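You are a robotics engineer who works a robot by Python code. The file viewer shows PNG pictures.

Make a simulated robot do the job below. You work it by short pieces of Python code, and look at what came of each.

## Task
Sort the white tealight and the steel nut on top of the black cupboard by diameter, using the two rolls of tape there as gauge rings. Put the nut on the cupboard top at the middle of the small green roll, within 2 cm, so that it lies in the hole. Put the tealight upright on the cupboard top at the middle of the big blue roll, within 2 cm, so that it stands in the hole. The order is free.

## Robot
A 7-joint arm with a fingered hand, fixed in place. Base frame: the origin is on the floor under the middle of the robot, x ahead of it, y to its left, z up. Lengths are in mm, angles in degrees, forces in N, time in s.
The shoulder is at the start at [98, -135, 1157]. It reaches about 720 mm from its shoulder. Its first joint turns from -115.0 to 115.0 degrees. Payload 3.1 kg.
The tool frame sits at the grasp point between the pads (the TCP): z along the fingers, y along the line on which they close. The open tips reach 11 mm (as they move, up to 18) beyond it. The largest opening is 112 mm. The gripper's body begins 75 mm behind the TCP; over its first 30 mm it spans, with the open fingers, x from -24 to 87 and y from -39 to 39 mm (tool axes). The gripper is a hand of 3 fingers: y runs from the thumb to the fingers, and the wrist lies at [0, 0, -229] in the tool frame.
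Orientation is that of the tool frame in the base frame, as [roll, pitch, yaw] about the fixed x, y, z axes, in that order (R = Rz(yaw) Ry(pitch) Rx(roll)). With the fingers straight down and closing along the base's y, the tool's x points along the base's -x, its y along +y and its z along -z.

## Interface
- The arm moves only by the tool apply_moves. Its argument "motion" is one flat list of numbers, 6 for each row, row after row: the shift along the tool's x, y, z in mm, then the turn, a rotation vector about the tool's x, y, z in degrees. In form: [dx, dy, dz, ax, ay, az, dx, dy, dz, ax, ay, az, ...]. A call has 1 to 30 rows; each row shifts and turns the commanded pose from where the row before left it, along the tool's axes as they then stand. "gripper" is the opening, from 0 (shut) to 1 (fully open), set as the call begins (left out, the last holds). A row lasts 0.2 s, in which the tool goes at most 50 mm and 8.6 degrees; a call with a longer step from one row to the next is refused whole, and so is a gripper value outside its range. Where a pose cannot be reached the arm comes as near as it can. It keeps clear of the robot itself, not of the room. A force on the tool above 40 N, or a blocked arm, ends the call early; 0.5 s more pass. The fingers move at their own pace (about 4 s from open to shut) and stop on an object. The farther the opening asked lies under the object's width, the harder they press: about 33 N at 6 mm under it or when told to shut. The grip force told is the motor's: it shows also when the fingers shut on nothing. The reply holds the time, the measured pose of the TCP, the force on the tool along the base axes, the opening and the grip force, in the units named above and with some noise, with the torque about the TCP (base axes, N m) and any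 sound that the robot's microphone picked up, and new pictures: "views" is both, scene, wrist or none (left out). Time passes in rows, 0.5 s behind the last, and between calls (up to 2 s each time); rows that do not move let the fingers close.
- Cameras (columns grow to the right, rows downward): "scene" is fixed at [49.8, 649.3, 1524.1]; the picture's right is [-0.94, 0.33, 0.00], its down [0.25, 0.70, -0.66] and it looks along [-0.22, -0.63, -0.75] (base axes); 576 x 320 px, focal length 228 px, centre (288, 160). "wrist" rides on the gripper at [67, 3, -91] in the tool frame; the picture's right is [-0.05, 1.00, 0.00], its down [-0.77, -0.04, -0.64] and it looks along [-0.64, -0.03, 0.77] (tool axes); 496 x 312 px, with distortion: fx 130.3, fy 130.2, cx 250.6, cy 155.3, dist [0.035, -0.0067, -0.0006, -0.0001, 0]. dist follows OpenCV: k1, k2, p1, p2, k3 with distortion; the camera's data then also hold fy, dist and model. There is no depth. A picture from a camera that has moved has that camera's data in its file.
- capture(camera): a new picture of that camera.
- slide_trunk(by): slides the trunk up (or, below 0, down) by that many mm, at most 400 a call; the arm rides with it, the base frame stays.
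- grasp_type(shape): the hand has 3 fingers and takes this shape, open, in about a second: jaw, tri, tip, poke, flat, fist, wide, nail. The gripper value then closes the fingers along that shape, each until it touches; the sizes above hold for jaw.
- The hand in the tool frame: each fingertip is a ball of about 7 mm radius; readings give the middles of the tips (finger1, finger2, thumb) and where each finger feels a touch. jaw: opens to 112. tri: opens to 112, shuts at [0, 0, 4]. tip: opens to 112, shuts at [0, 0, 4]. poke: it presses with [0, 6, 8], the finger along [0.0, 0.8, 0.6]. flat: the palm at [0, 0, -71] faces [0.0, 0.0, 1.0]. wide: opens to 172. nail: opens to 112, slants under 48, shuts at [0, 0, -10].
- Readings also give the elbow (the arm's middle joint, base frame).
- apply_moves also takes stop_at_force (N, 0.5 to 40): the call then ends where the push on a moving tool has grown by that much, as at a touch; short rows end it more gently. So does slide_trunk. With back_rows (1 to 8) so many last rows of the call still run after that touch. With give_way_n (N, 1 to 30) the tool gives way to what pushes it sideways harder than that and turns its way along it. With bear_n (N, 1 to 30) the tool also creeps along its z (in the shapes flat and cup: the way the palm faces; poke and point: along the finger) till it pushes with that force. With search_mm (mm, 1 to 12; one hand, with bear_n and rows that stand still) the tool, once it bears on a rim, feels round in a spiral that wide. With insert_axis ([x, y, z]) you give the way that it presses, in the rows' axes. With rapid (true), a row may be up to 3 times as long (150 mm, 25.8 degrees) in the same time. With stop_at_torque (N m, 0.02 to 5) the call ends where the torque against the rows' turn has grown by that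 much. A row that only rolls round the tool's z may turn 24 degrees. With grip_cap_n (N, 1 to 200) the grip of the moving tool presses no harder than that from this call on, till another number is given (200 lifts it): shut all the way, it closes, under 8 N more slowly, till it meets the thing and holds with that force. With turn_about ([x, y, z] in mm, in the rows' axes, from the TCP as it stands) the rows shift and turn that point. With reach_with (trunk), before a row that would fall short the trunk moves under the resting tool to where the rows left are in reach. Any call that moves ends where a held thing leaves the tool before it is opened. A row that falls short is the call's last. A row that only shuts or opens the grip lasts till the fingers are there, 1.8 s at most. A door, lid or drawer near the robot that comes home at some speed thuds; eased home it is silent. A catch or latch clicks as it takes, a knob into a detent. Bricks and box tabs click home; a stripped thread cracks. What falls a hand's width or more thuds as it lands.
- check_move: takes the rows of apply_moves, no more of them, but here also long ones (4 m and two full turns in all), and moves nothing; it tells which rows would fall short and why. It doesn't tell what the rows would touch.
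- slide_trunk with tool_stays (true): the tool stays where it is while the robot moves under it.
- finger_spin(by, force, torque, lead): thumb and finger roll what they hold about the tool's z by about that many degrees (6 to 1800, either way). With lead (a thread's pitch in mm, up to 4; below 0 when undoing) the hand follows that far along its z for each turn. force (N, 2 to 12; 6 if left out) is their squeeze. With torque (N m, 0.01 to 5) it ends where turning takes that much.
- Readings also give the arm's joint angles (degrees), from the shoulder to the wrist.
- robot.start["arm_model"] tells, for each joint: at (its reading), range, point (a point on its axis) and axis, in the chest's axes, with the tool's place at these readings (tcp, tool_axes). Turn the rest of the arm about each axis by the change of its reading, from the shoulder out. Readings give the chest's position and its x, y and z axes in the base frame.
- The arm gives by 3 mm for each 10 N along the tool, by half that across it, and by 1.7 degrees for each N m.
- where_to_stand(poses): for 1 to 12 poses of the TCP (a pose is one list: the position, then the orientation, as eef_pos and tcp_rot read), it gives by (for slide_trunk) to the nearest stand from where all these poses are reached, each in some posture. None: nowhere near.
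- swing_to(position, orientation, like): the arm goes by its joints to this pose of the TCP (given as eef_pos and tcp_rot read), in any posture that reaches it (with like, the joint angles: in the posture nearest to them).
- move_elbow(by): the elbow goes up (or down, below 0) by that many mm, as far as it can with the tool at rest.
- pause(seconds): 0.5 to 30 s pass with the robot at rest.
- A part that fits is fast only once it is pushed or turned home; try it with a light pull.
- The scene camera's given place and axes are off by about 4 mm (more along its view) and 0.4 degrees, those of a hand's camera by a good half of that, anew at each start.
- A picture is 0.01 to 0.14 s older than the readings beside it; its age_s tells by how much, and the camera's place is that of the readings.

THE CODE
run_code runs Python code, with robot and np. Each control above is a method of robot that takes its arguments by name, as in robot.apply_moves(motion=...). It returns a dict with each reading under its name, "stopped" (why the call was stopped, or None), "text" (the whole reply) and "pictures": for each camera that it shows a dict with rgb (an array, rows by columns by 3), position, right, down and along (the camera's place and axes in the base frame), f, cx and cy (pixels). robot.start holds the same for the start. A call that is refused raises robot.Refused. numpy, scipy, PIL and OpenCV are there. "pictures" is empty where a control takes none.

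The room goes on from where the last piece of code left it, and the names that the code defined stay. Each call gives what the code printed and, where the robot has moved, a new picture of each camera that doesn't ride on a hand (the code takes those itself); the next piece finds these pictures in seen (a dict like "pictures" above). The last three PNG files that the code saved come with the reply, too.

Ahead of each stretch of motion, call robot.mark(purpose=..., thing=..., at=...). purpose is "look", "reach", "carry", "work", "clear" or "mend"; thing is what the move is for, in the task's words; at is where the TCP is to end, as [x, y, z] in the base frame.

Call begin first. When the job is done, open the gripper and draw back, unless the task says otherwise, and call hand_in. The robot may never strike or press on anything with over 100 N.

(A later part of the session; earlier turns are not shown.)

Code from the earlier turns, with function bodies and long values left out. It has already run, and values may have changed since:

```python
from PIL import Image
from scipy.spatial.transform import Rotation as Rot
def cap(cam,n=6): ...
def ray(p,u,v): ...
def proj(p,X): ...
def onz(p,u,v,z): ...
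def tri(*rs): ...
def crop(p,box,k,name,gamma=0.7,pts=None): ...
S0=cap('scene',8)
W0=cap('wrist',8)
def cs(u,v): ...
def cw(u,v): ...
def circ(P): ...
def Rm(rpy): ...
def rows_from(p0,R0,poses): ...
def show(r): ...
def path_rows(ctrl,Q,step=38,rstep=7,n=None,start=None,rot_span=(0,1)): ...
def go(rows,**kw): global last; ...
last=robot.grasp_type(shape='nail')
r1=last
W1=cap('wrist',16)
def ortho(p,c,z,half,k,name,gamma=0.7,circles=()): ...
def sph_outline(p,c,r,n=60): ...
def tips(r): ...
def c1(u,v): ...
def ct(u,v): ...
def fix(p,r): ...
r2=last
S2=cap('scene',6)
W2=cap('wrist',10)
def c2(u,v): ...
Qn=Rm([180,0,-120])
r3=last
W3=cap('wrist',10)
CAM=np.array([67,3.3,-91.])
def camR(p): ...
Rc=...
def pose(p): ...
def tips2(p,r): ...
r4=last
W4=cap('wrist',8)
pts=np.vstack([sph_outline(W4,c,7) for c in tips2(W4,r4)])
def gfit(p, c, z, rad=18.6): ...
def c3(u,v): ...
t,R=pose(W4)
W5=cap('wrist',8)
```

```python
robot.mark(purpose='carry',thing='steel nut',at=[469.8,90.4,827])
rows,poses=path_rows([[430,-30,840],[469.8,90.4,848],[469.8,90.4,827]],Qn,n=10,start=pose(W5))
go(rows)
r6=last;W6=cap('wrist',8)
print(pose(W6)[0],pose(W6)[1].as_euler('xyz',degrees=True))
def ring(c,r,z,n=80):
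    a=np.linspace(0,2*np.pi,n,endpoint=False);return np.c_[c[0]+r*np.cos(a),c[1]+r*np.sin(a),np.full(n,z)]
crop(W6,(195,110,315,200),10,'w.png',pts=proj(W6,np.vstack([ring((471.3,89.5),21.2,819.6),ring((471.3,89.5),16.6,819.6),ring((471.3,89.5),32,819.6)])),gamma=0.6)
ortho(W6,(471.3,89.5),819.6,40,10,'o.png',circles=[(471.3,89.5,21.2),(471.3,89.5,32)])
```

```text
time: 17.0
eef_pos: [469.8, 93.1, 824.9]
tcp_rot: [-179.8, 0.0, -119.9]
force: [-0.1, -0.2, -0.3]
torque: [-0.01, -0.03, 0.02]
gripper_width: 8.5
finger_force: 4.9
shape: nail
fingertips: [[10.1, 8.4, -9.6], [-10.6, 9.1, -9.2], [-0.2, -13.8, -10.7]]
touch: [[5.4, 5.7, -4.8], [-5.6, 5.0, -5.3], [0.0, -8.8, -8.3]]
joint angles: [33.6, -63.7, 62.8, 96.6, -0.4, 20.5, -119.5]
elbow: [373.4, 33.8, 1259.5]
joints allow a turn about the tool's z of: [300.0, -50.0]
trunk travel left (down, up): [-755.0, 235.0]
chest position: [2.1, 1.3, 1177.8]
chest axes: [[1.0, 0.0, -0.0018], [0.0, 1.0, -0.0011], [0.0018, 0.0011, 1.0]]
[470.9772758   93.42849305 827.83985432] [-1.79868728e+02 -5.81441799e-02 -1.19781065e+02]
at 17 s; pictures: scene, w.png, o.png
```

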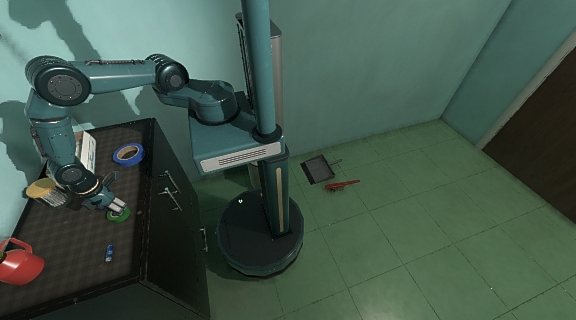

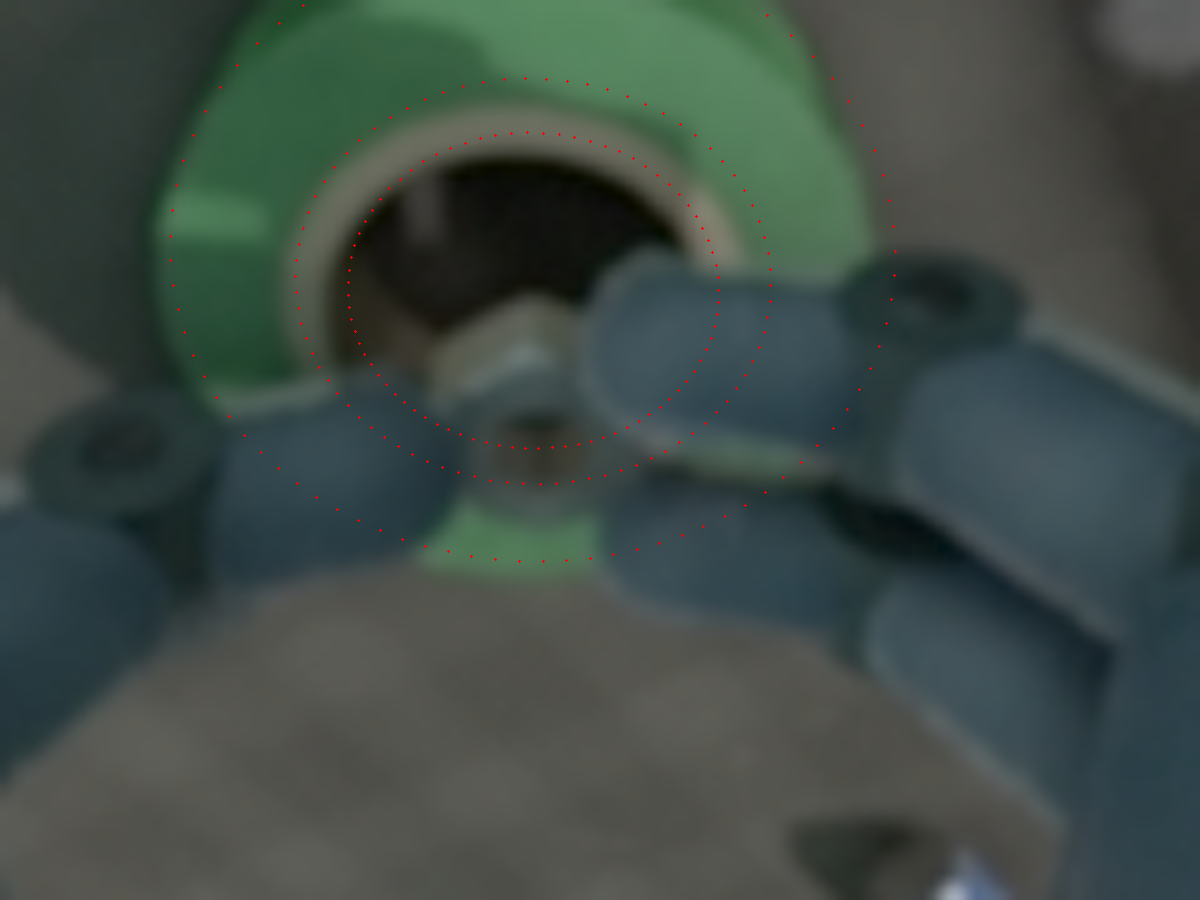

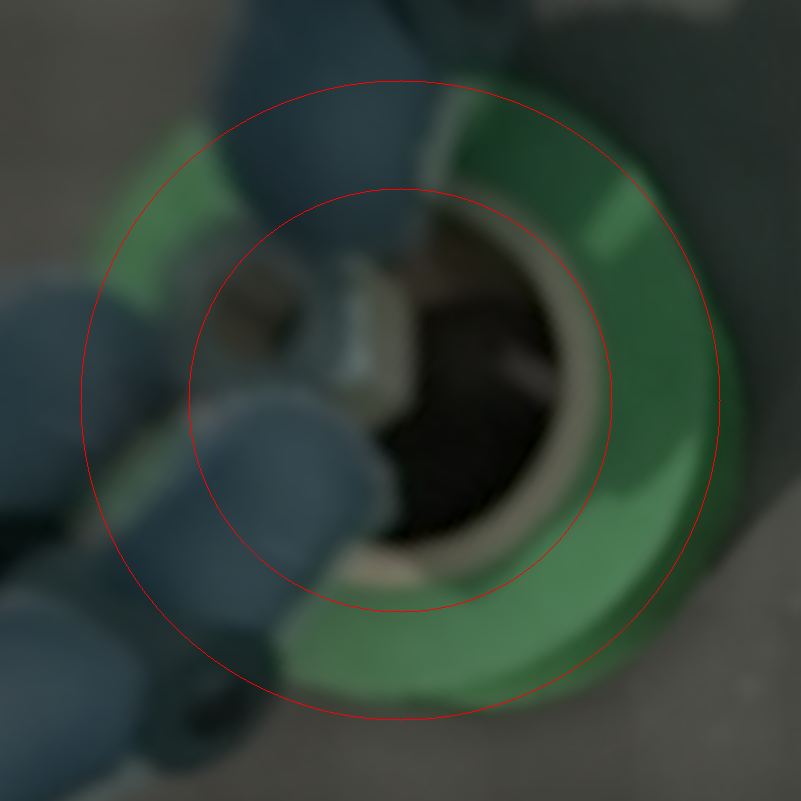

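```python
robot.mark(purpose='carry',thing='steel nut',at=[471.5,90.8,818])
go([0.9,-1.3,3,0,0,0, 0.6,-0.9,3,0,0,0, 0,0,2.3,0,0,0],stop_at_force=2.5)
r7=last;W7=cap('wrist',8)
t,R=pose(W7);print(t,R.as_euler('xyz',degrees=True))
nc=t+R.apply([0,-1.7,0])
crop(W7,(195,110,315,200),10,'w.png',pts=proj(W7,np.vstack([ring(nc,21.2,819.6),ring(nc,16.6,819.6),ring(nc,32,819.6)])),gamma=0.6)
```

```text
time: 17.9
eef_pos: [469.9, 89.2, 817.8]
tcp_rot: [-179.8, 0.1, -119.9]
force: [0.1, -0.2, -0.3]
torque: [0.02, 0.02, -0.01]
gripper_width: 8.5
finger_force: 4.8
shape: nail
fingertips: [[10.1, 8.4, -9.6], [-10.6, 9.1, -9.2], [-0.2, -13.8, -10.7]]
touch: [[5.8, 5.1, -5.5], [-6.0, 4.6, -5.4], [0.4, -8.7, -8.3]]
joint angles: [33.6, -63.2, 64.4, 95.9, -0.4, 19.5, -120.0]
elbow: [372.9, 34.8, 1248.0]
joints allow a turn about the tool's z of: [300.0, -50.0]
trunk travel left (down, up): [-755.0, 235.0]
chest position: [2.0, 1.3, 1177.8]
chest axes: [[1.0, 0.0, -0.0017], [0.0, 1.0, -0.001], [0.0017, 0.001, 1.0]]
[470.95796832  90.38963961 818.58800619] [-1.79776051e+02 -2.18870595e-02 -1.19805835e+02]
at 18 s; pictures: scene, w.png
```

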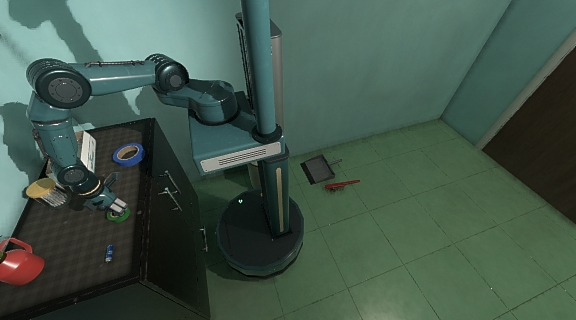

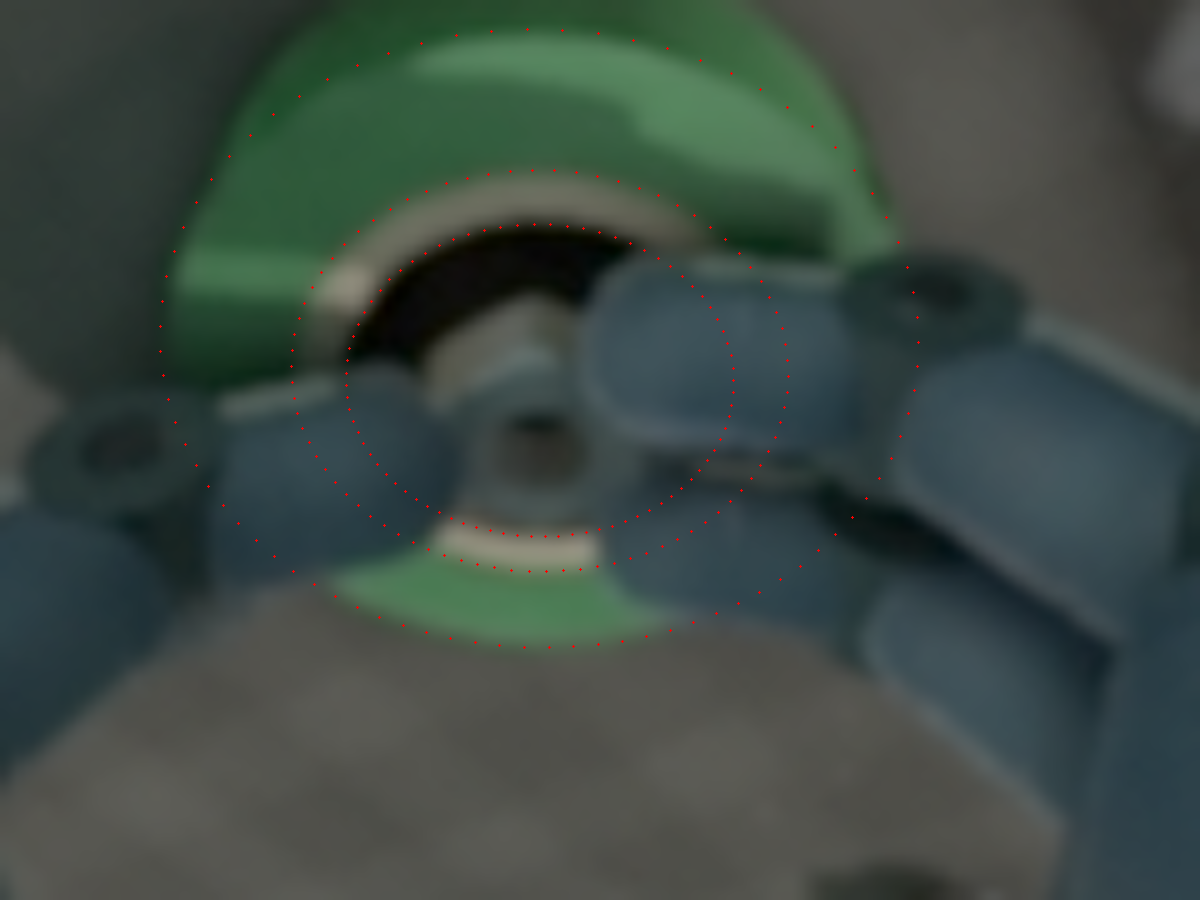

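```python
robot.mark(purpose='clear',thing='steel nut',at=[471,90.4,818.5])
go([0]*6,gripper=28/112)
r8=last;W8=cap('wrist',8)
crop(W8,(195,110,315,200),10,'w.png',gamma=0.5)
ims=[ortho(p,(461,-200),826,70,4,None,circles=[(461,-200,37),(461,-200,56)]) for p in (W0,W3,W4,W5,S0,S2)]
Image.fromarray(np.vstack([np.hstack(ims[:3]),np.hstack(ims[3:])])).save('o.png')
ims=[ortho(p,(567,-27),817,35,8,None,circles=[(567,-27,19.5)]) for p in (W1,W2,W6,W7,W8,S0)]
Image.fromarray(np.vstack([np.hstack(ims[:3]),np.hstack(ims[3:])])).save('o2.png')
```

```text
time: 19.3
eef_pos: [469.8, 89.1, 818.0]
tcp_rot: [-179.8, 0.1, -119.9]
force: [-0.5, 0.3, -0.7]
mean force: [-0.16, 0.04, 0.04]
torque: [0.0, 0.0, -0.01]
gripper_width: 25.7
finger_force: 0.2
shape: nail
fingertips: [[9.5, 19.9, -9.0], [-10.5, 20.4, -8.4], [0.4, -22.3, -11.2]]
joint angles: [33.6, -63.3, 64.3, 95.9, -0.4, 19.5, -120.0]
elbow: [372.9, 34.8, 1248.0]
joints allow a turn about the tool's z of: [300.0, -50.0]
trunk travel left (down, up): [-755.0, 235.0]
chest position: [2.0, 1.3, 1177.8]
chest axes: [[1.0, 0.0, -0.0017], [0.0, 1.0, -0.001], [0.0017, 0.001, 1.0]]
at 19 s; pictures: scene, w.png, o.png, o2.png
```

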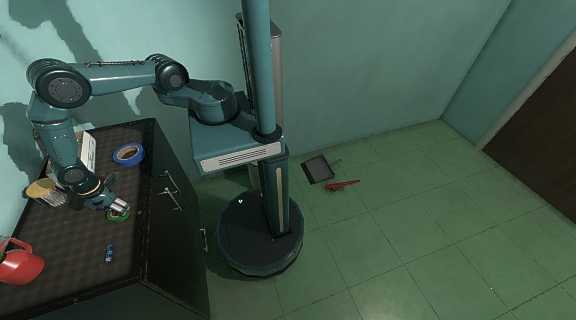

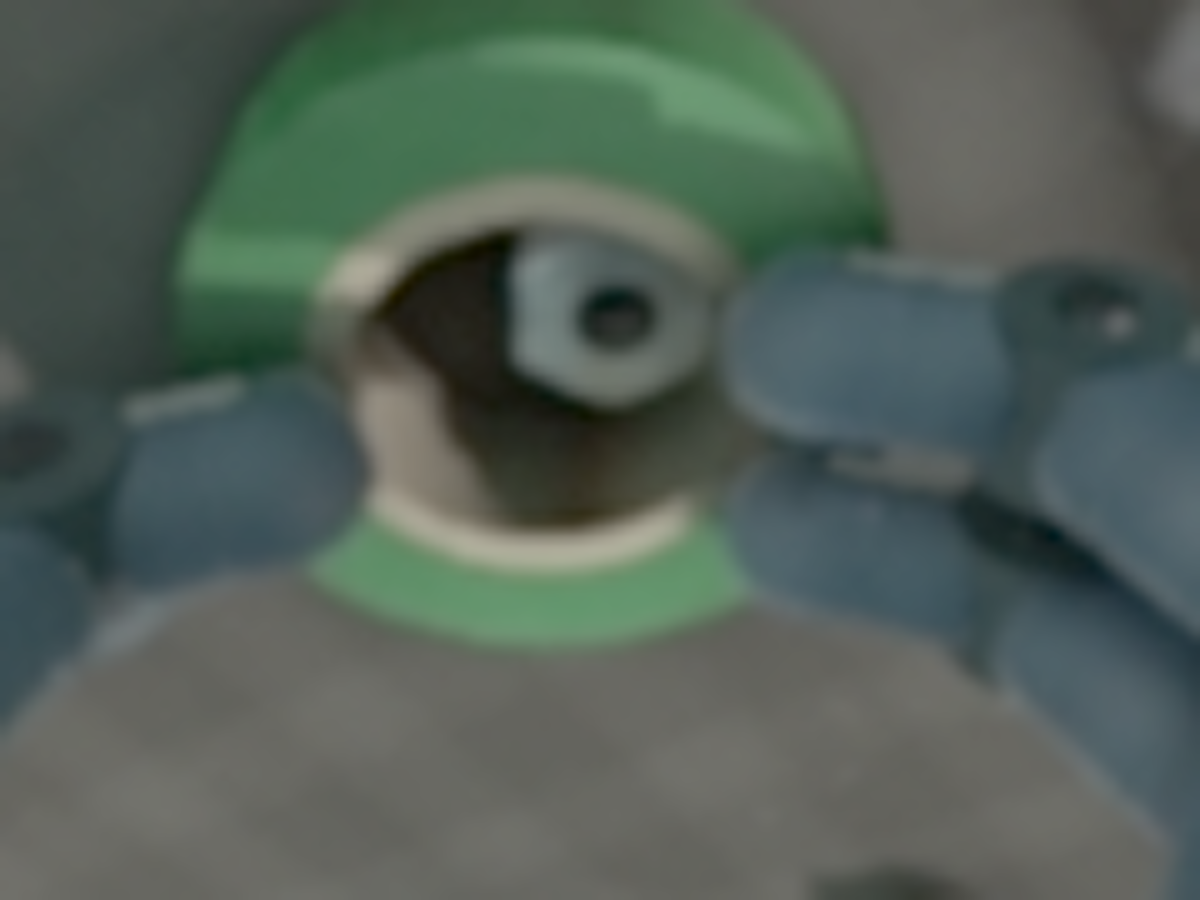

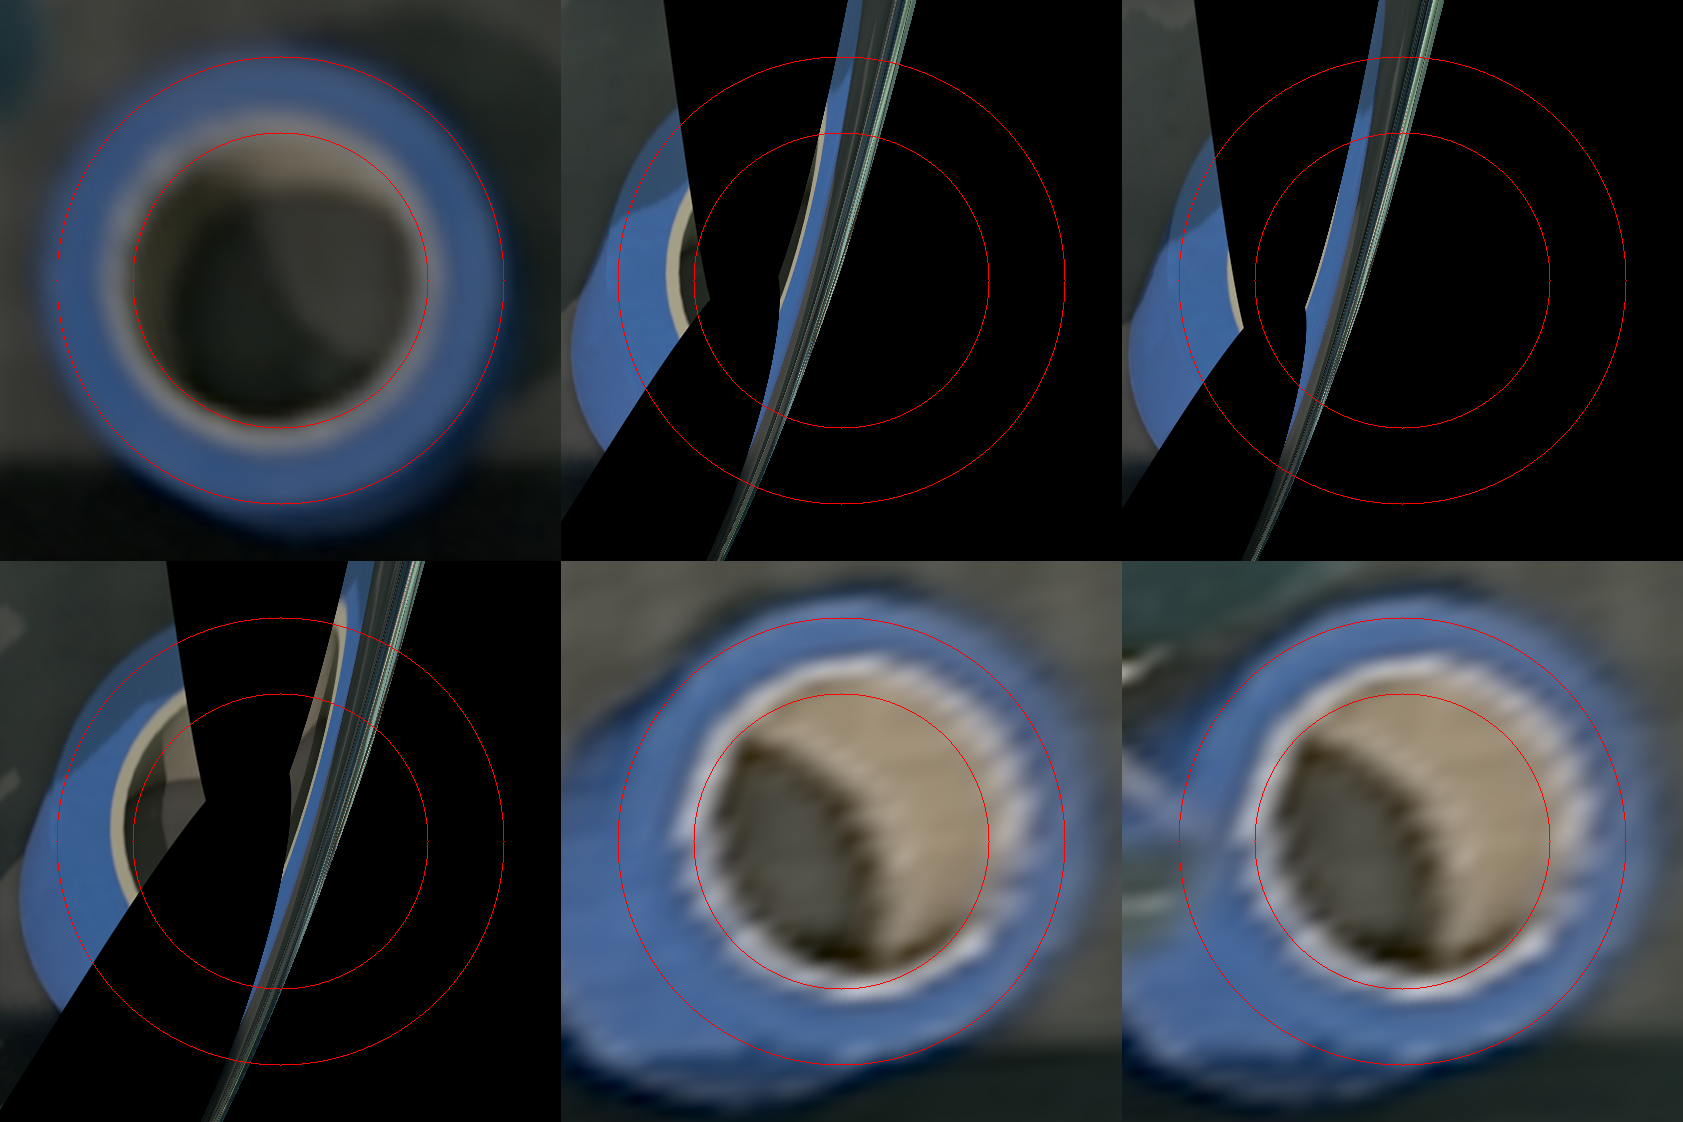

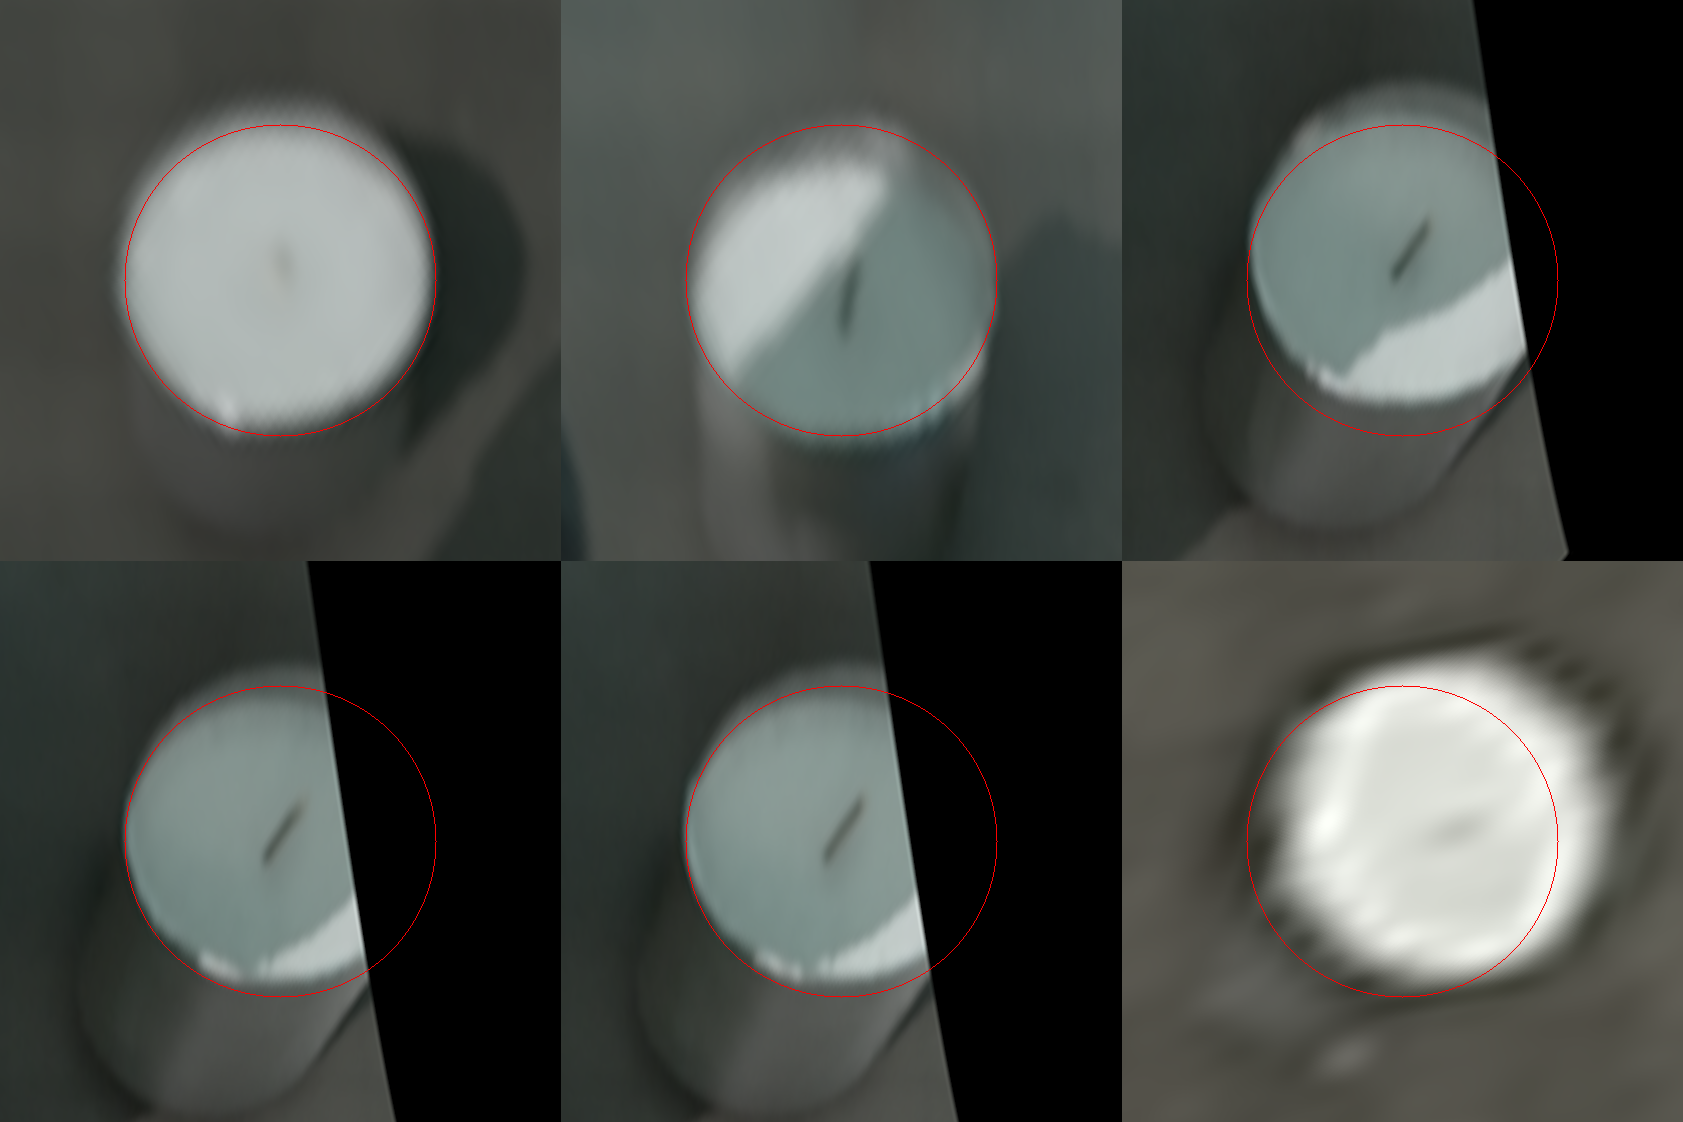

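```python
print('nut',onz(W8,*c3(616,318),809),'box corner',onz(W5,257/3,482/3,801),onz(W4,186/3,527/3,801))
Qt=Rm([180,0,180])
robot.mark(purpose='clear',thing='steel nut',at=[478,82,862])
rows,poses=path_rows([[471,90.4,848],[478,82,862]],Rm([180,0,-124]),n=4,start=pose(W8))
last=robot.apply_moves(motion=rows,gripper=0.5)
robot.mark(purpose='reach',thing='white tealight',at=[568.5,-27,850])
last=robot.grasp_type(shape='jaw');show(last)
W9=cap('wrist',4);r9=last
t,R=pose(W9);t=(t+np.array(last['eef_pos']))/2
rows,poses=path_rows([[520,30,878],[568.5,-27,878],[568.5,-27,850]],Qt,n=11,start=(t,R))
go(rows,gripper=56/112)
r10=last;W10=cap('wrist',8);S10=cap('scene',4)
t,R=pose(W10);print(t,R.as_euler('xyz',degrees=True))
crop(W10,(0,0,496,312),3,'w.png',pts=proj(W10,ring((568.5,-27),19.5,817,30)))
crop(W9,(195,90,315,180),8,'w9.png',gamma=0.5)
ortho(W10,(568.5,-27),817,35,8,'o.png',circles=[(568.5,-27,19.5)])
```

```text
nut [466.09440935  92.56646207 809.        ] box corner [ 598.13694579 -123.30424318  801.        ] [ 596.73233486 -122.43998398  801.        ]
time: 21.4
eef_pos: [477.9, 80.6, 860.7]
tcp_rot: [-179.8, -0.1, -123.8]
force: [-1.1, 0.0, 0.9]
torque: [0.01, -0.01, 0.02]
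gripper_width: 111.1
finger_force: 0.0
shape: jaw
fingertips: [[9.6, 62.6, 4.2], [-9.7, 61.9, 4.1], [0.5, -63.0, 4.7]]
joint angles: [34.6, -62.8, 56.0, 99.0, -0.5, 24.9, -117.5]
elbow: [364.1, 21.4, 1279.2]
trunk travel left (down, up): [-755.0, 235.0]
chest position: [2.0, 1.2, 1177.8]
chest axes: [[1.0, 0.0, -0.0017], [0.0, 1.0, -0.001], [0.0017, 0.001, 1.0]]
time: 24.0
eef_pos: [566.7, -27.7, 848.0]
tcp_rot: [-179.9, 0.1, 179.9]
force: [-0.7, -0.6, -1.0]
torque: [-0.01, -0.02, 0.0]
gripper_width: 56.4
finger_force: 0.0
shape: jaw
fingertips: [[10.3, 35.4, 3.7], [-9.9, 34.9, 4.0], [1.1, -36.3, 3.4]]
joint angles: [33.0, -40.1, 66.4, 77.3, -0.2, 36.1, -82.7]
elbow: [404.3, -49.5, 1241.3]
joints allow a turn about the tool's z of: [270.0, -90.0]
trunk travel left (down, up): [-755.0, 235.0]
chest position: [3.2, -0.2, 1178.5]
chest axes: [[1.0, 0.0, -0.002], [0.0, 1.0, -0.0005], [0.002, 0.0005, 1.0]]
[567.3469061  -27.96293397 851.14447304] [-1.79861857e+02  3.09899721e-02  1.79962795e+02]
at 24 s; pictures: scene, w.png, w9.png, o.png
```

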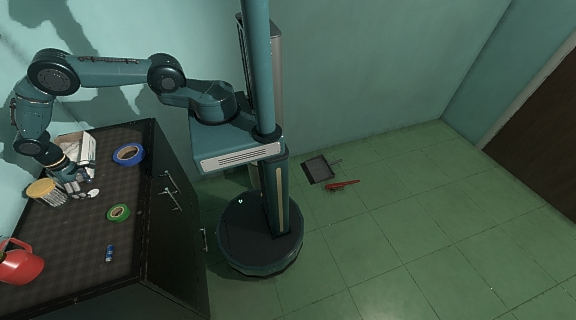

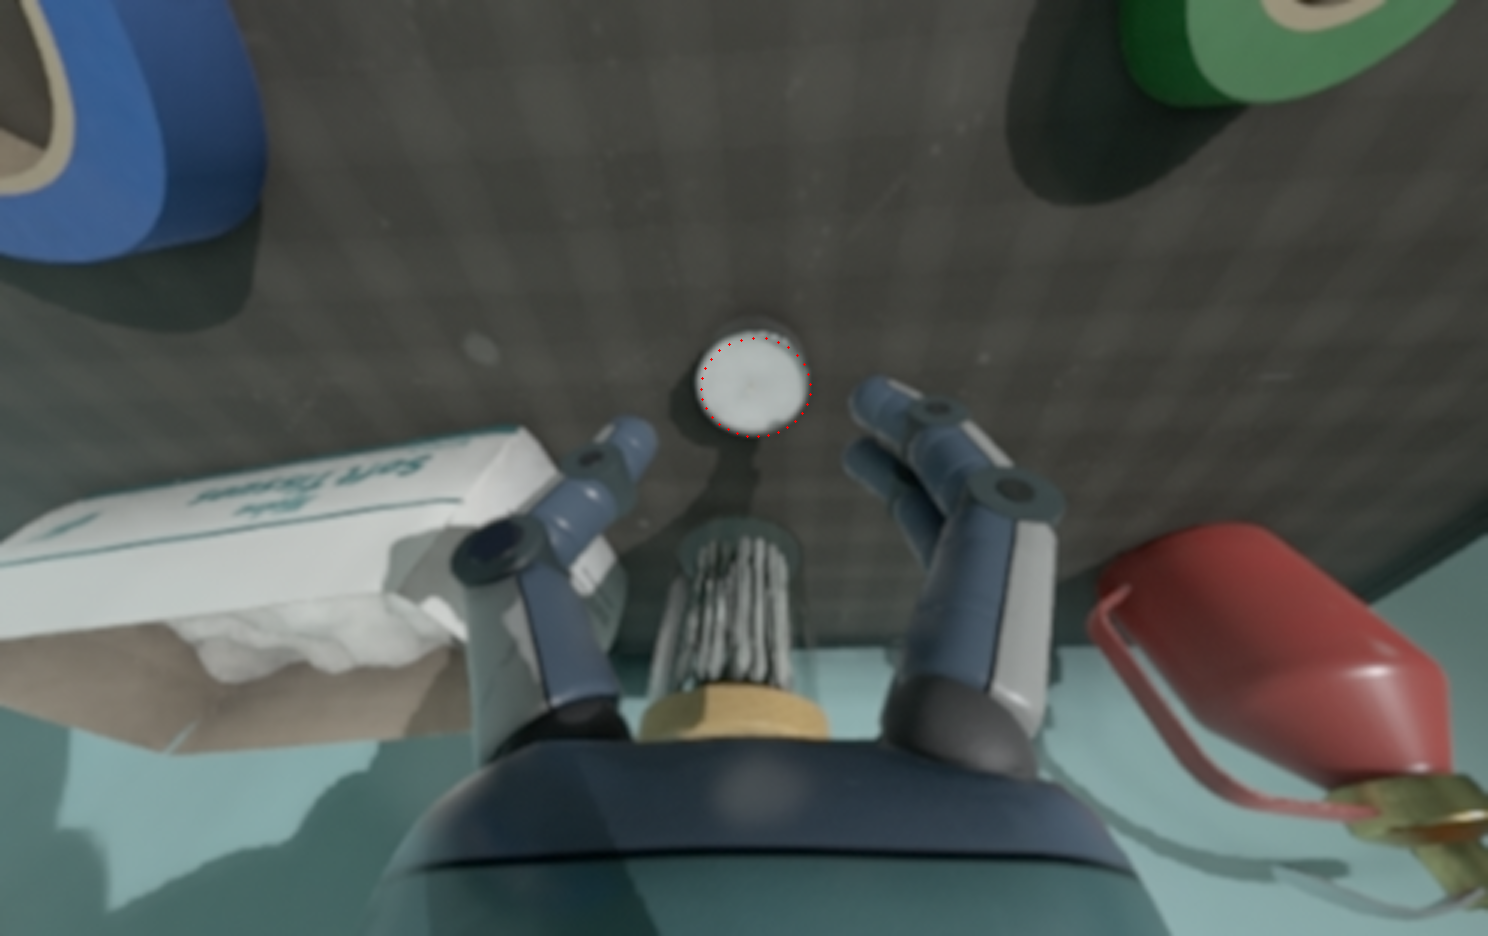

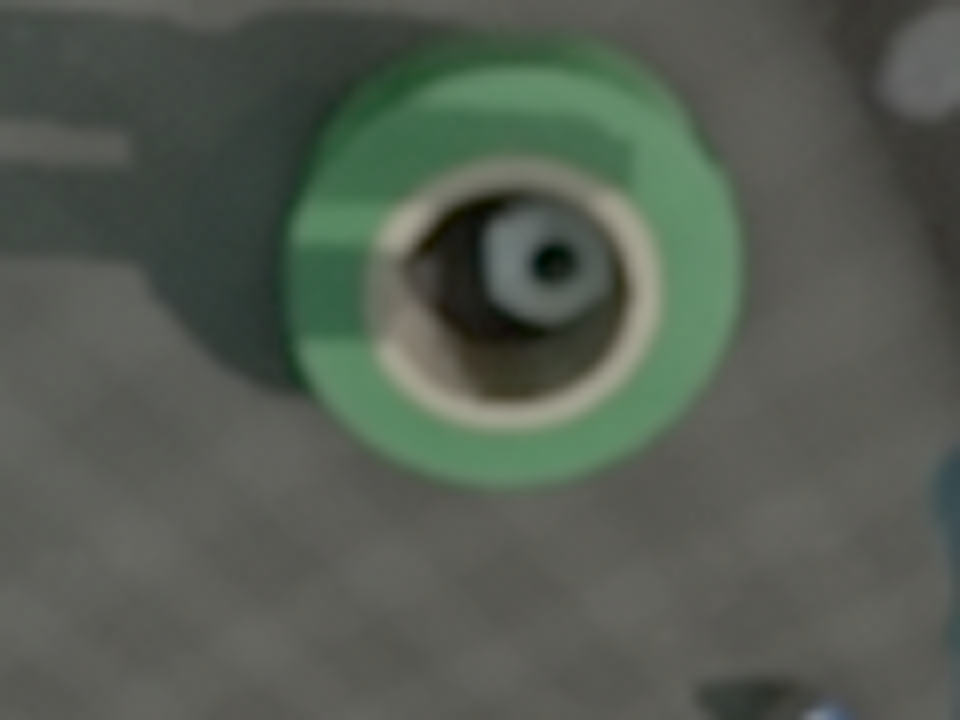

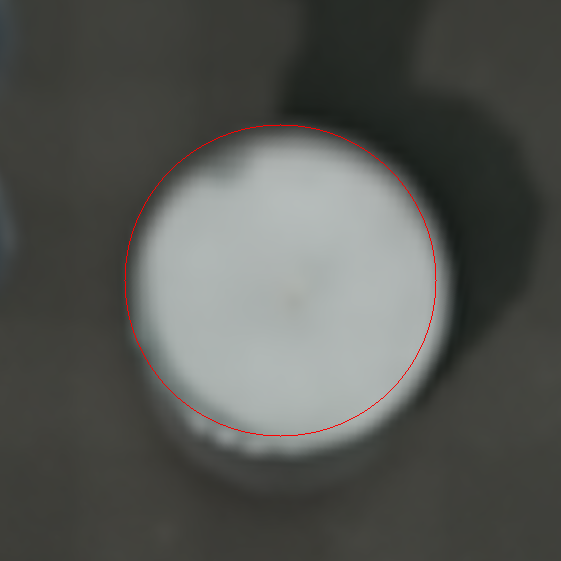

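```python
def ontool(p,u,v,x):
    t,R=pose(p);o,d=ray(p,u,v);o=R.inv().apply(o-t);d=R.inv().apply(d);return (o+d*(x-o[0])/d[0]).round(1)
for x in (7,8.5,10):
    print(x,ontool(W10,938/3-.33,409/3-.33,10+x),ontool(W10,590/3-.33,458/3-.33,x),ontool(W10,1016/3-.33,490/3-.33,10+x+1),ontool(W10,495/3-.33,545/3-.33,x+1))
crop(W10,(145,110,360,205),6,'w.png',gamma=0.6,pts=np.vstack([sph_outline(W10,c,7) for c in tips2(W10,r10)]))
ims=[ortho(p,(461.5,-199),z,70,4,None,circles=[(461.5,-199,38),(461.5,-199,58)]) for z in (826,830) for p in (W0,W5,W10)]
Image.fromarray(np.vstack([np.hstack(ims[:3]),np.hstack(ims[3:])])).save('o.png')
```

```text
7 [ 17.   44.1 -11.5] [  7.  -41.1 -12.2] [ 18.   46.7 -40.4] [  8.  -50.3 -40.6]
8.5 [ 18.5  42.9 -13.9] [  8.5 -40.  -14.1] [ 19.5  45.4 -42. ] [  9.5 -48.9 -41.9]
10 [ 20.   41.7 -16.3] [ 10.  -38.9 -16.1] [ 21.   44.1 -43.5] [ 11.  -47.5 -43.2]
at 24 s; pictures: w.png, o.png
```

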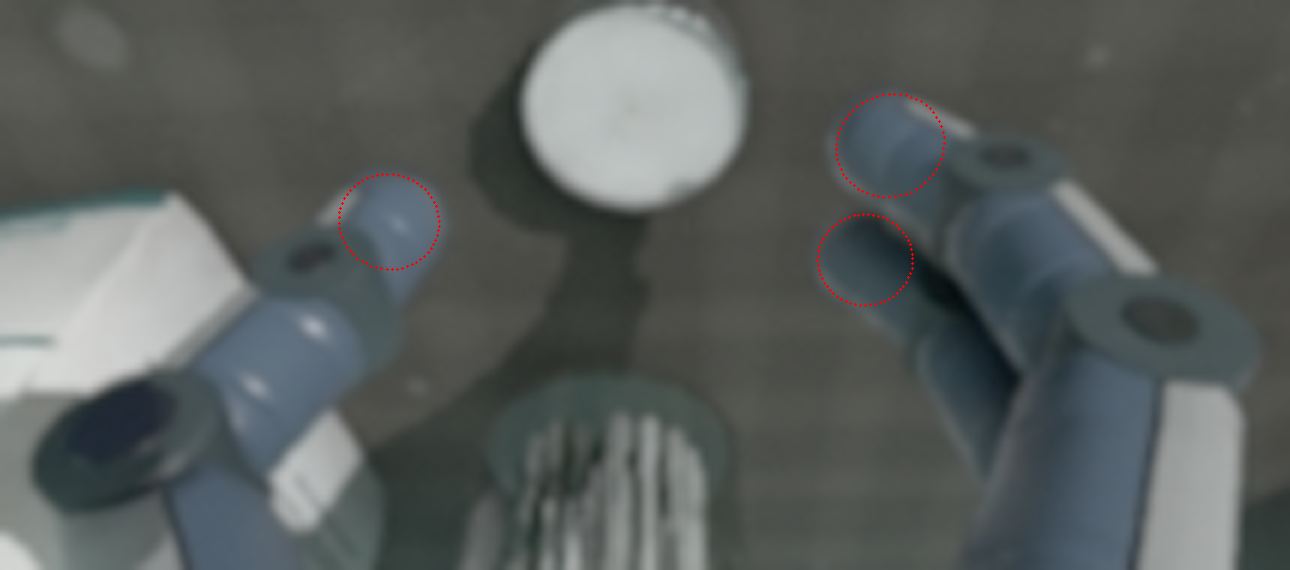

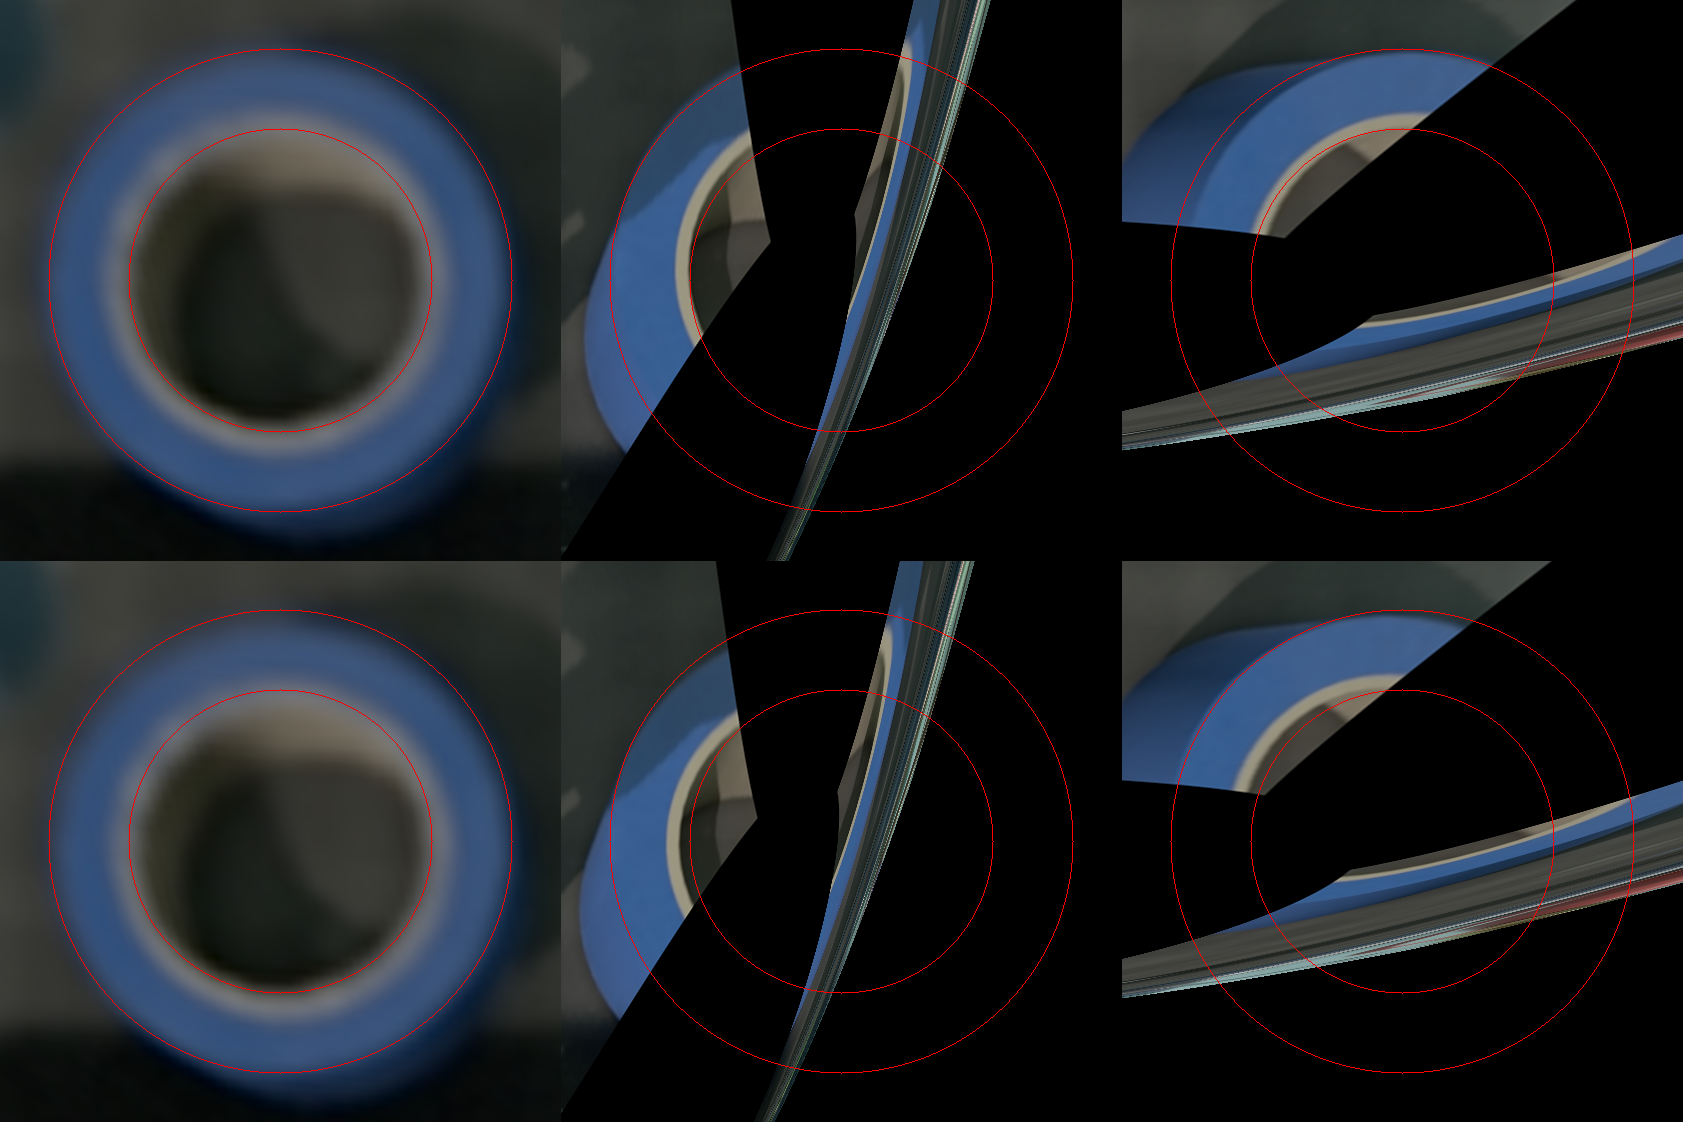

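```python
robot.mark(purpose='reach',thing='white tealight',at=[567,-28.3,818])
t,R=pose(W10);t[2]=850.2
rows,poses=path_rows([[567,-28.3,818]],Qt,n=4,start=(t,R))
go(rows,gripper=50/112)
r11=last;W11=cap('wrist',6)
t,R=pose(W11);print(t)
crop(W11,(175,110,330,205),8,'w.png',gamma=0.6,pts=np.vstack([sph_outline(W11,c,7) for c in tips2(W11,r11)]+[proj(W11,ring(t,19.5,817))]))
```

```text
time: 25.2
eef_pos: [567.4, -28.4, 816.0]
tcp_rot: [179.7, 0.1, 180.0]
force: [-0.3, -0.2, 0.1]
torque: [-0.01, -0.01, 0.0]
gripper_width: 49.6
finger_force: 0.1
shape: jaw
fingertips: [[9.9, 32.8, 4.2], [-10.8, 30.8, 3.5], [-0.5, -32.2, 2.9]]
joint angles: [32.0, -38.6, 72.3, 74.4, 0.6, 33.1, -84.0]
elbow: [411.7, -45.1, 1217.9]
joints allow a turn about the tool's z of: [270.0, -90.0]
trunk travel left (down, up): [-755.0, 235.0]
chest position: [3.4, -0.2, 1178.5]
chest axes: [[1.0, 0.0, -0.0021], [0.0, 1.0, -0.0005], [0.0021, 0.0005, 1.0]]
[567.38130026 -28.19055769 818.21077123]
at 25 s; pictures: scene, w.png
```

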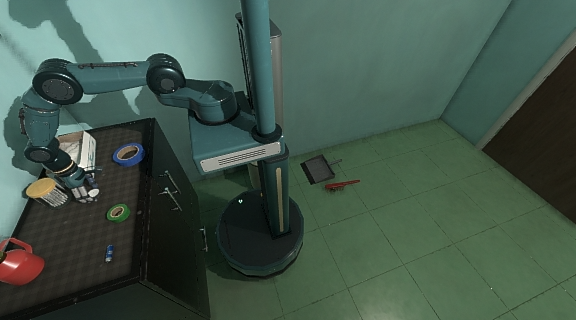

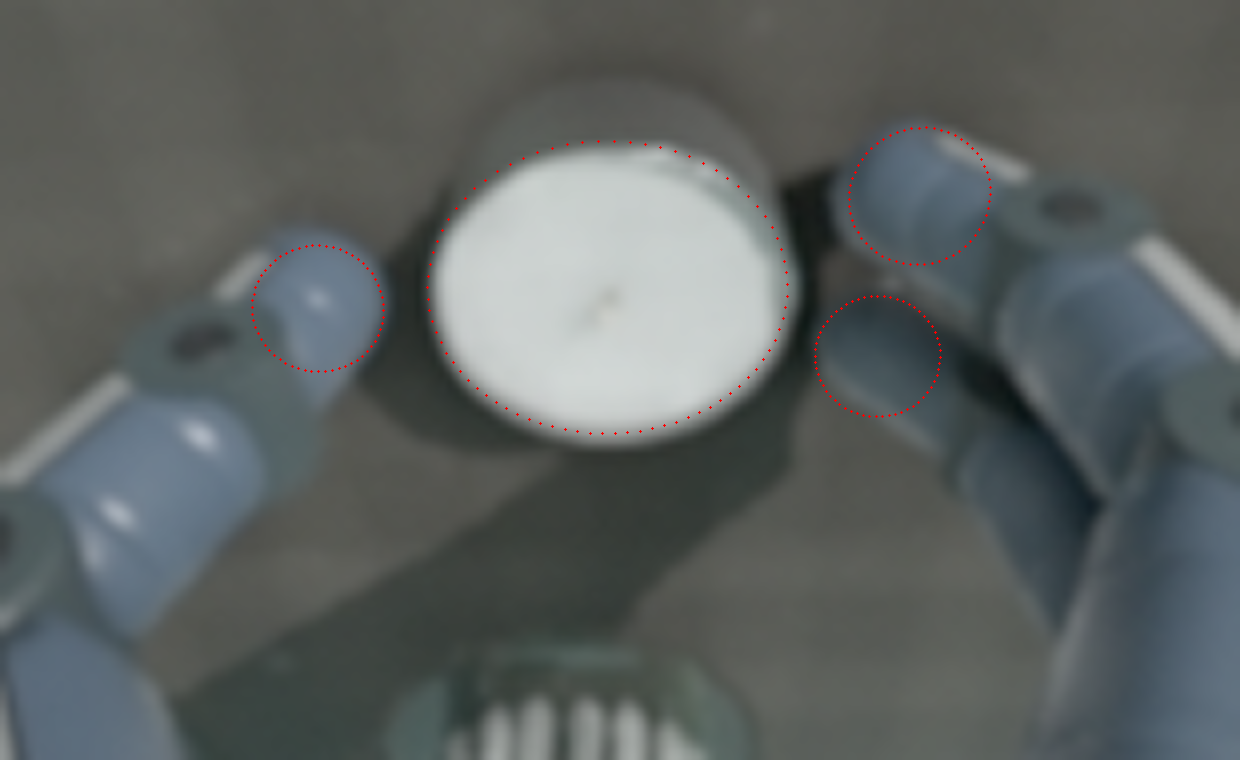

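```python
go([0]*6,gripper=0,grip_cap_n=6)
r12=last;W12=cap('wrist',6)
t,R=pose(W12);print(t)
crop(W12,(175,110,330,205),8,'w.png',gamma=0.6,pts=np.vstack([sph_outline(W12,c,7) for c in tips2(W12,r12)]+[proj(W12,ring(t,19.5,817))]))
```

```text
time: 26.5
eef_pos: [567.3, -28.7, 816.0]
tcp_rot: [179.7, 0.1, 180.0]
force: [-0.3, 0.0, 0.6]
mean force: [-0.06, 0.17, 0.04]
torque: [-0.01, -0.01, -0.02]
gripper_width: 32.9
finger_force: 5.9
shape: jaw
fingertips: [[10.6, 23.9, 4.5], [-10.2, 23.7, 4.2], [0.2, -23.0, 2.7]]
touch: [[7.8, 17.9, 4.2], [-7.9, 17.8, 4.4], [-0.6, -16.4, 2.9]]
joint angles: [32.1, -38.6, 72.2, 74.4, 0.6, 33.0, -84.0]
elbow: [411.7, -45.1, 1217.9]
joints allow a turn about the tool's z of: [270.0, -90.0]
trunk travel left (down, up): [-755.0, 235.0]
chest position: [3.4, -0.2, 1178.5]
chest axes: [[1.0, 0.0, -0.0021], [0.0, 1.0, -0.0005], [0.0021, 0.0005, 1.0]]
[567.30984782 -28.41032867 818.23244507]
at 27 s; pictures: scene, w.png
```

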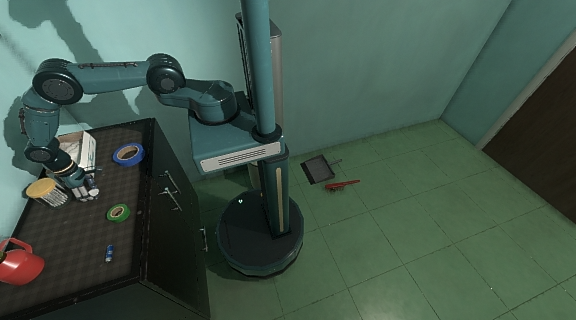

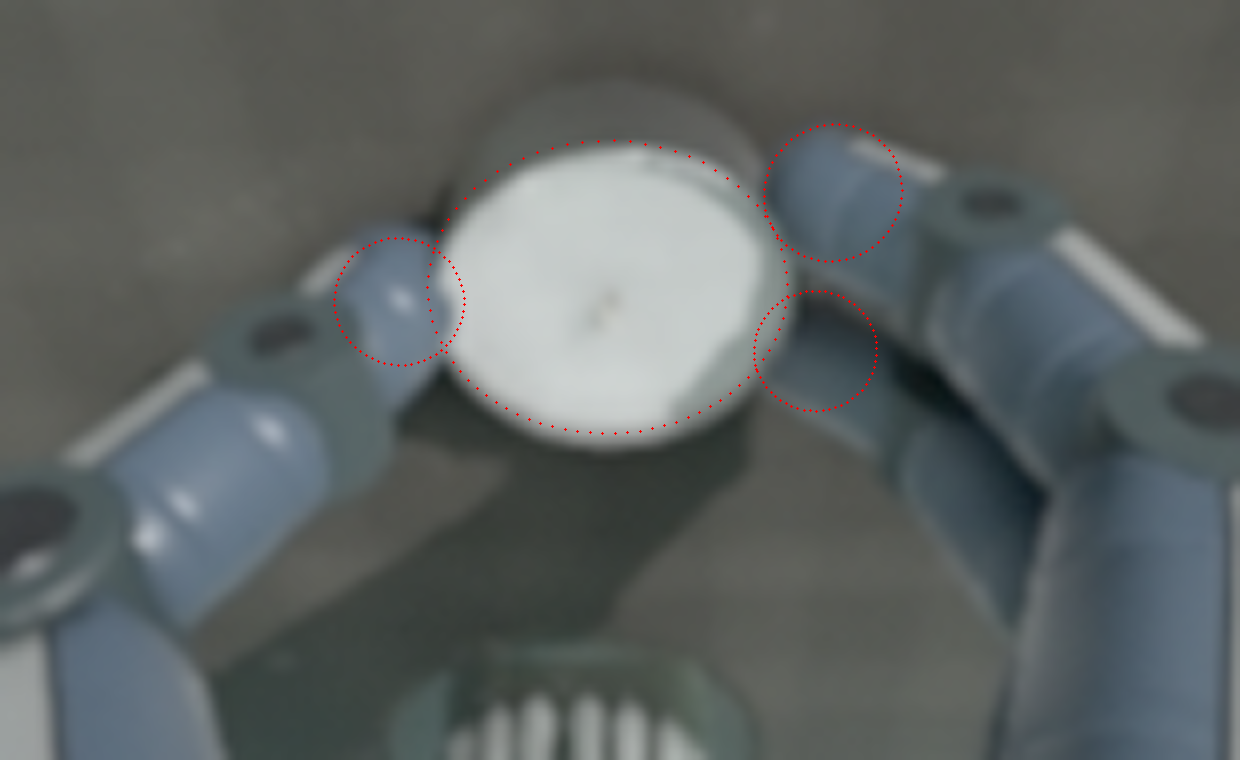

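```python
robot.mark(purpose='carry',thing='white tealight',at=[462,-200,848])
rows,poses=path_rows([[567,-28,880],[470,-70,880],[462,-200,895],[462,-200,848]],Qt,n=13,start=pose(W12))
print([p.round() for p,_ in poses]);print(robot.check_move(motion=rows)['text'])
go(rows)
r13=last;W13=cap('wrist',8)
t,R=pose(W13);print(t)
crop(W13,(160,70,345,205),7,'w.png',gamma=0.6,pts=proj(W13,np.vstack([ring(t,38,826),ring(t,19.5,t[2]-1.2)])))
ortho(W13,(462,-199),826,70,6,'o.png',circles=[(462,-199,38),(462,-199,57)])
```

```text
[array([567., -28., 823.]), array([565., -30., 834.]), array([556., -35., 849.]), array([539., -48., 863.]), array([522., -65., 871.]), array([506., -85., 876.]), array([ 492., -107.,  879.]), array([ 481., -130.,  879.]), array([ 472., -155.,  878.]), array([ 465., -179.,  872.]), array([ 463., -194.,  862.]), array([ 462., -200.,  852.]), array([ 462., -200.,  848.])]
every row is in reach
fingertips at the last pose, as now bent (base frame): [[451.0, -176.0, 842.0], [471.0, -176.0, 842.0], [461.0, -222.0, 844.0]]
time: 30.2
eef_pos: [461.7, -198.7, 848.6]
tcp_rot: [-179.6, -0.2, 179.5]
force: [0.0, 0.6, -0.5]
torque: [0.01, -0.01, 0.01]
gripper_width: 31.5
finger_force: 5.5
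shape: jaw
fingertips: [[10.0, 23.5, 5.1], [-10.2, 23.7, 4.2], [0.2, -23.0, 2.7]]
touch: [[8.4, 17.9, 3.4], [-8.3, 18.4, 4.0], [-0.2, -18.0, 3.3]]
joint angles: [55.9, -41.9, 57.4, 100.7, -1.2, 21.8, -102.5]
elbow: [348.5, -167.8, 1275.9]
joints allow a turn about the tool's z of: [290.0, -70.0]
trunk travel left (down, up): [-755.0, 235.0]
chest position: [0.8, 0.4, 1177.9]
chest axes: [[1.0, 0.0, -0.0015], [0.0, 1.0, 0.0005], [0.0015, -0.0005, 1.0]]
[ 463.53652471 -198.5750508   849.67871682]
at 30 s; pictures: scene, w.png, o.png
```

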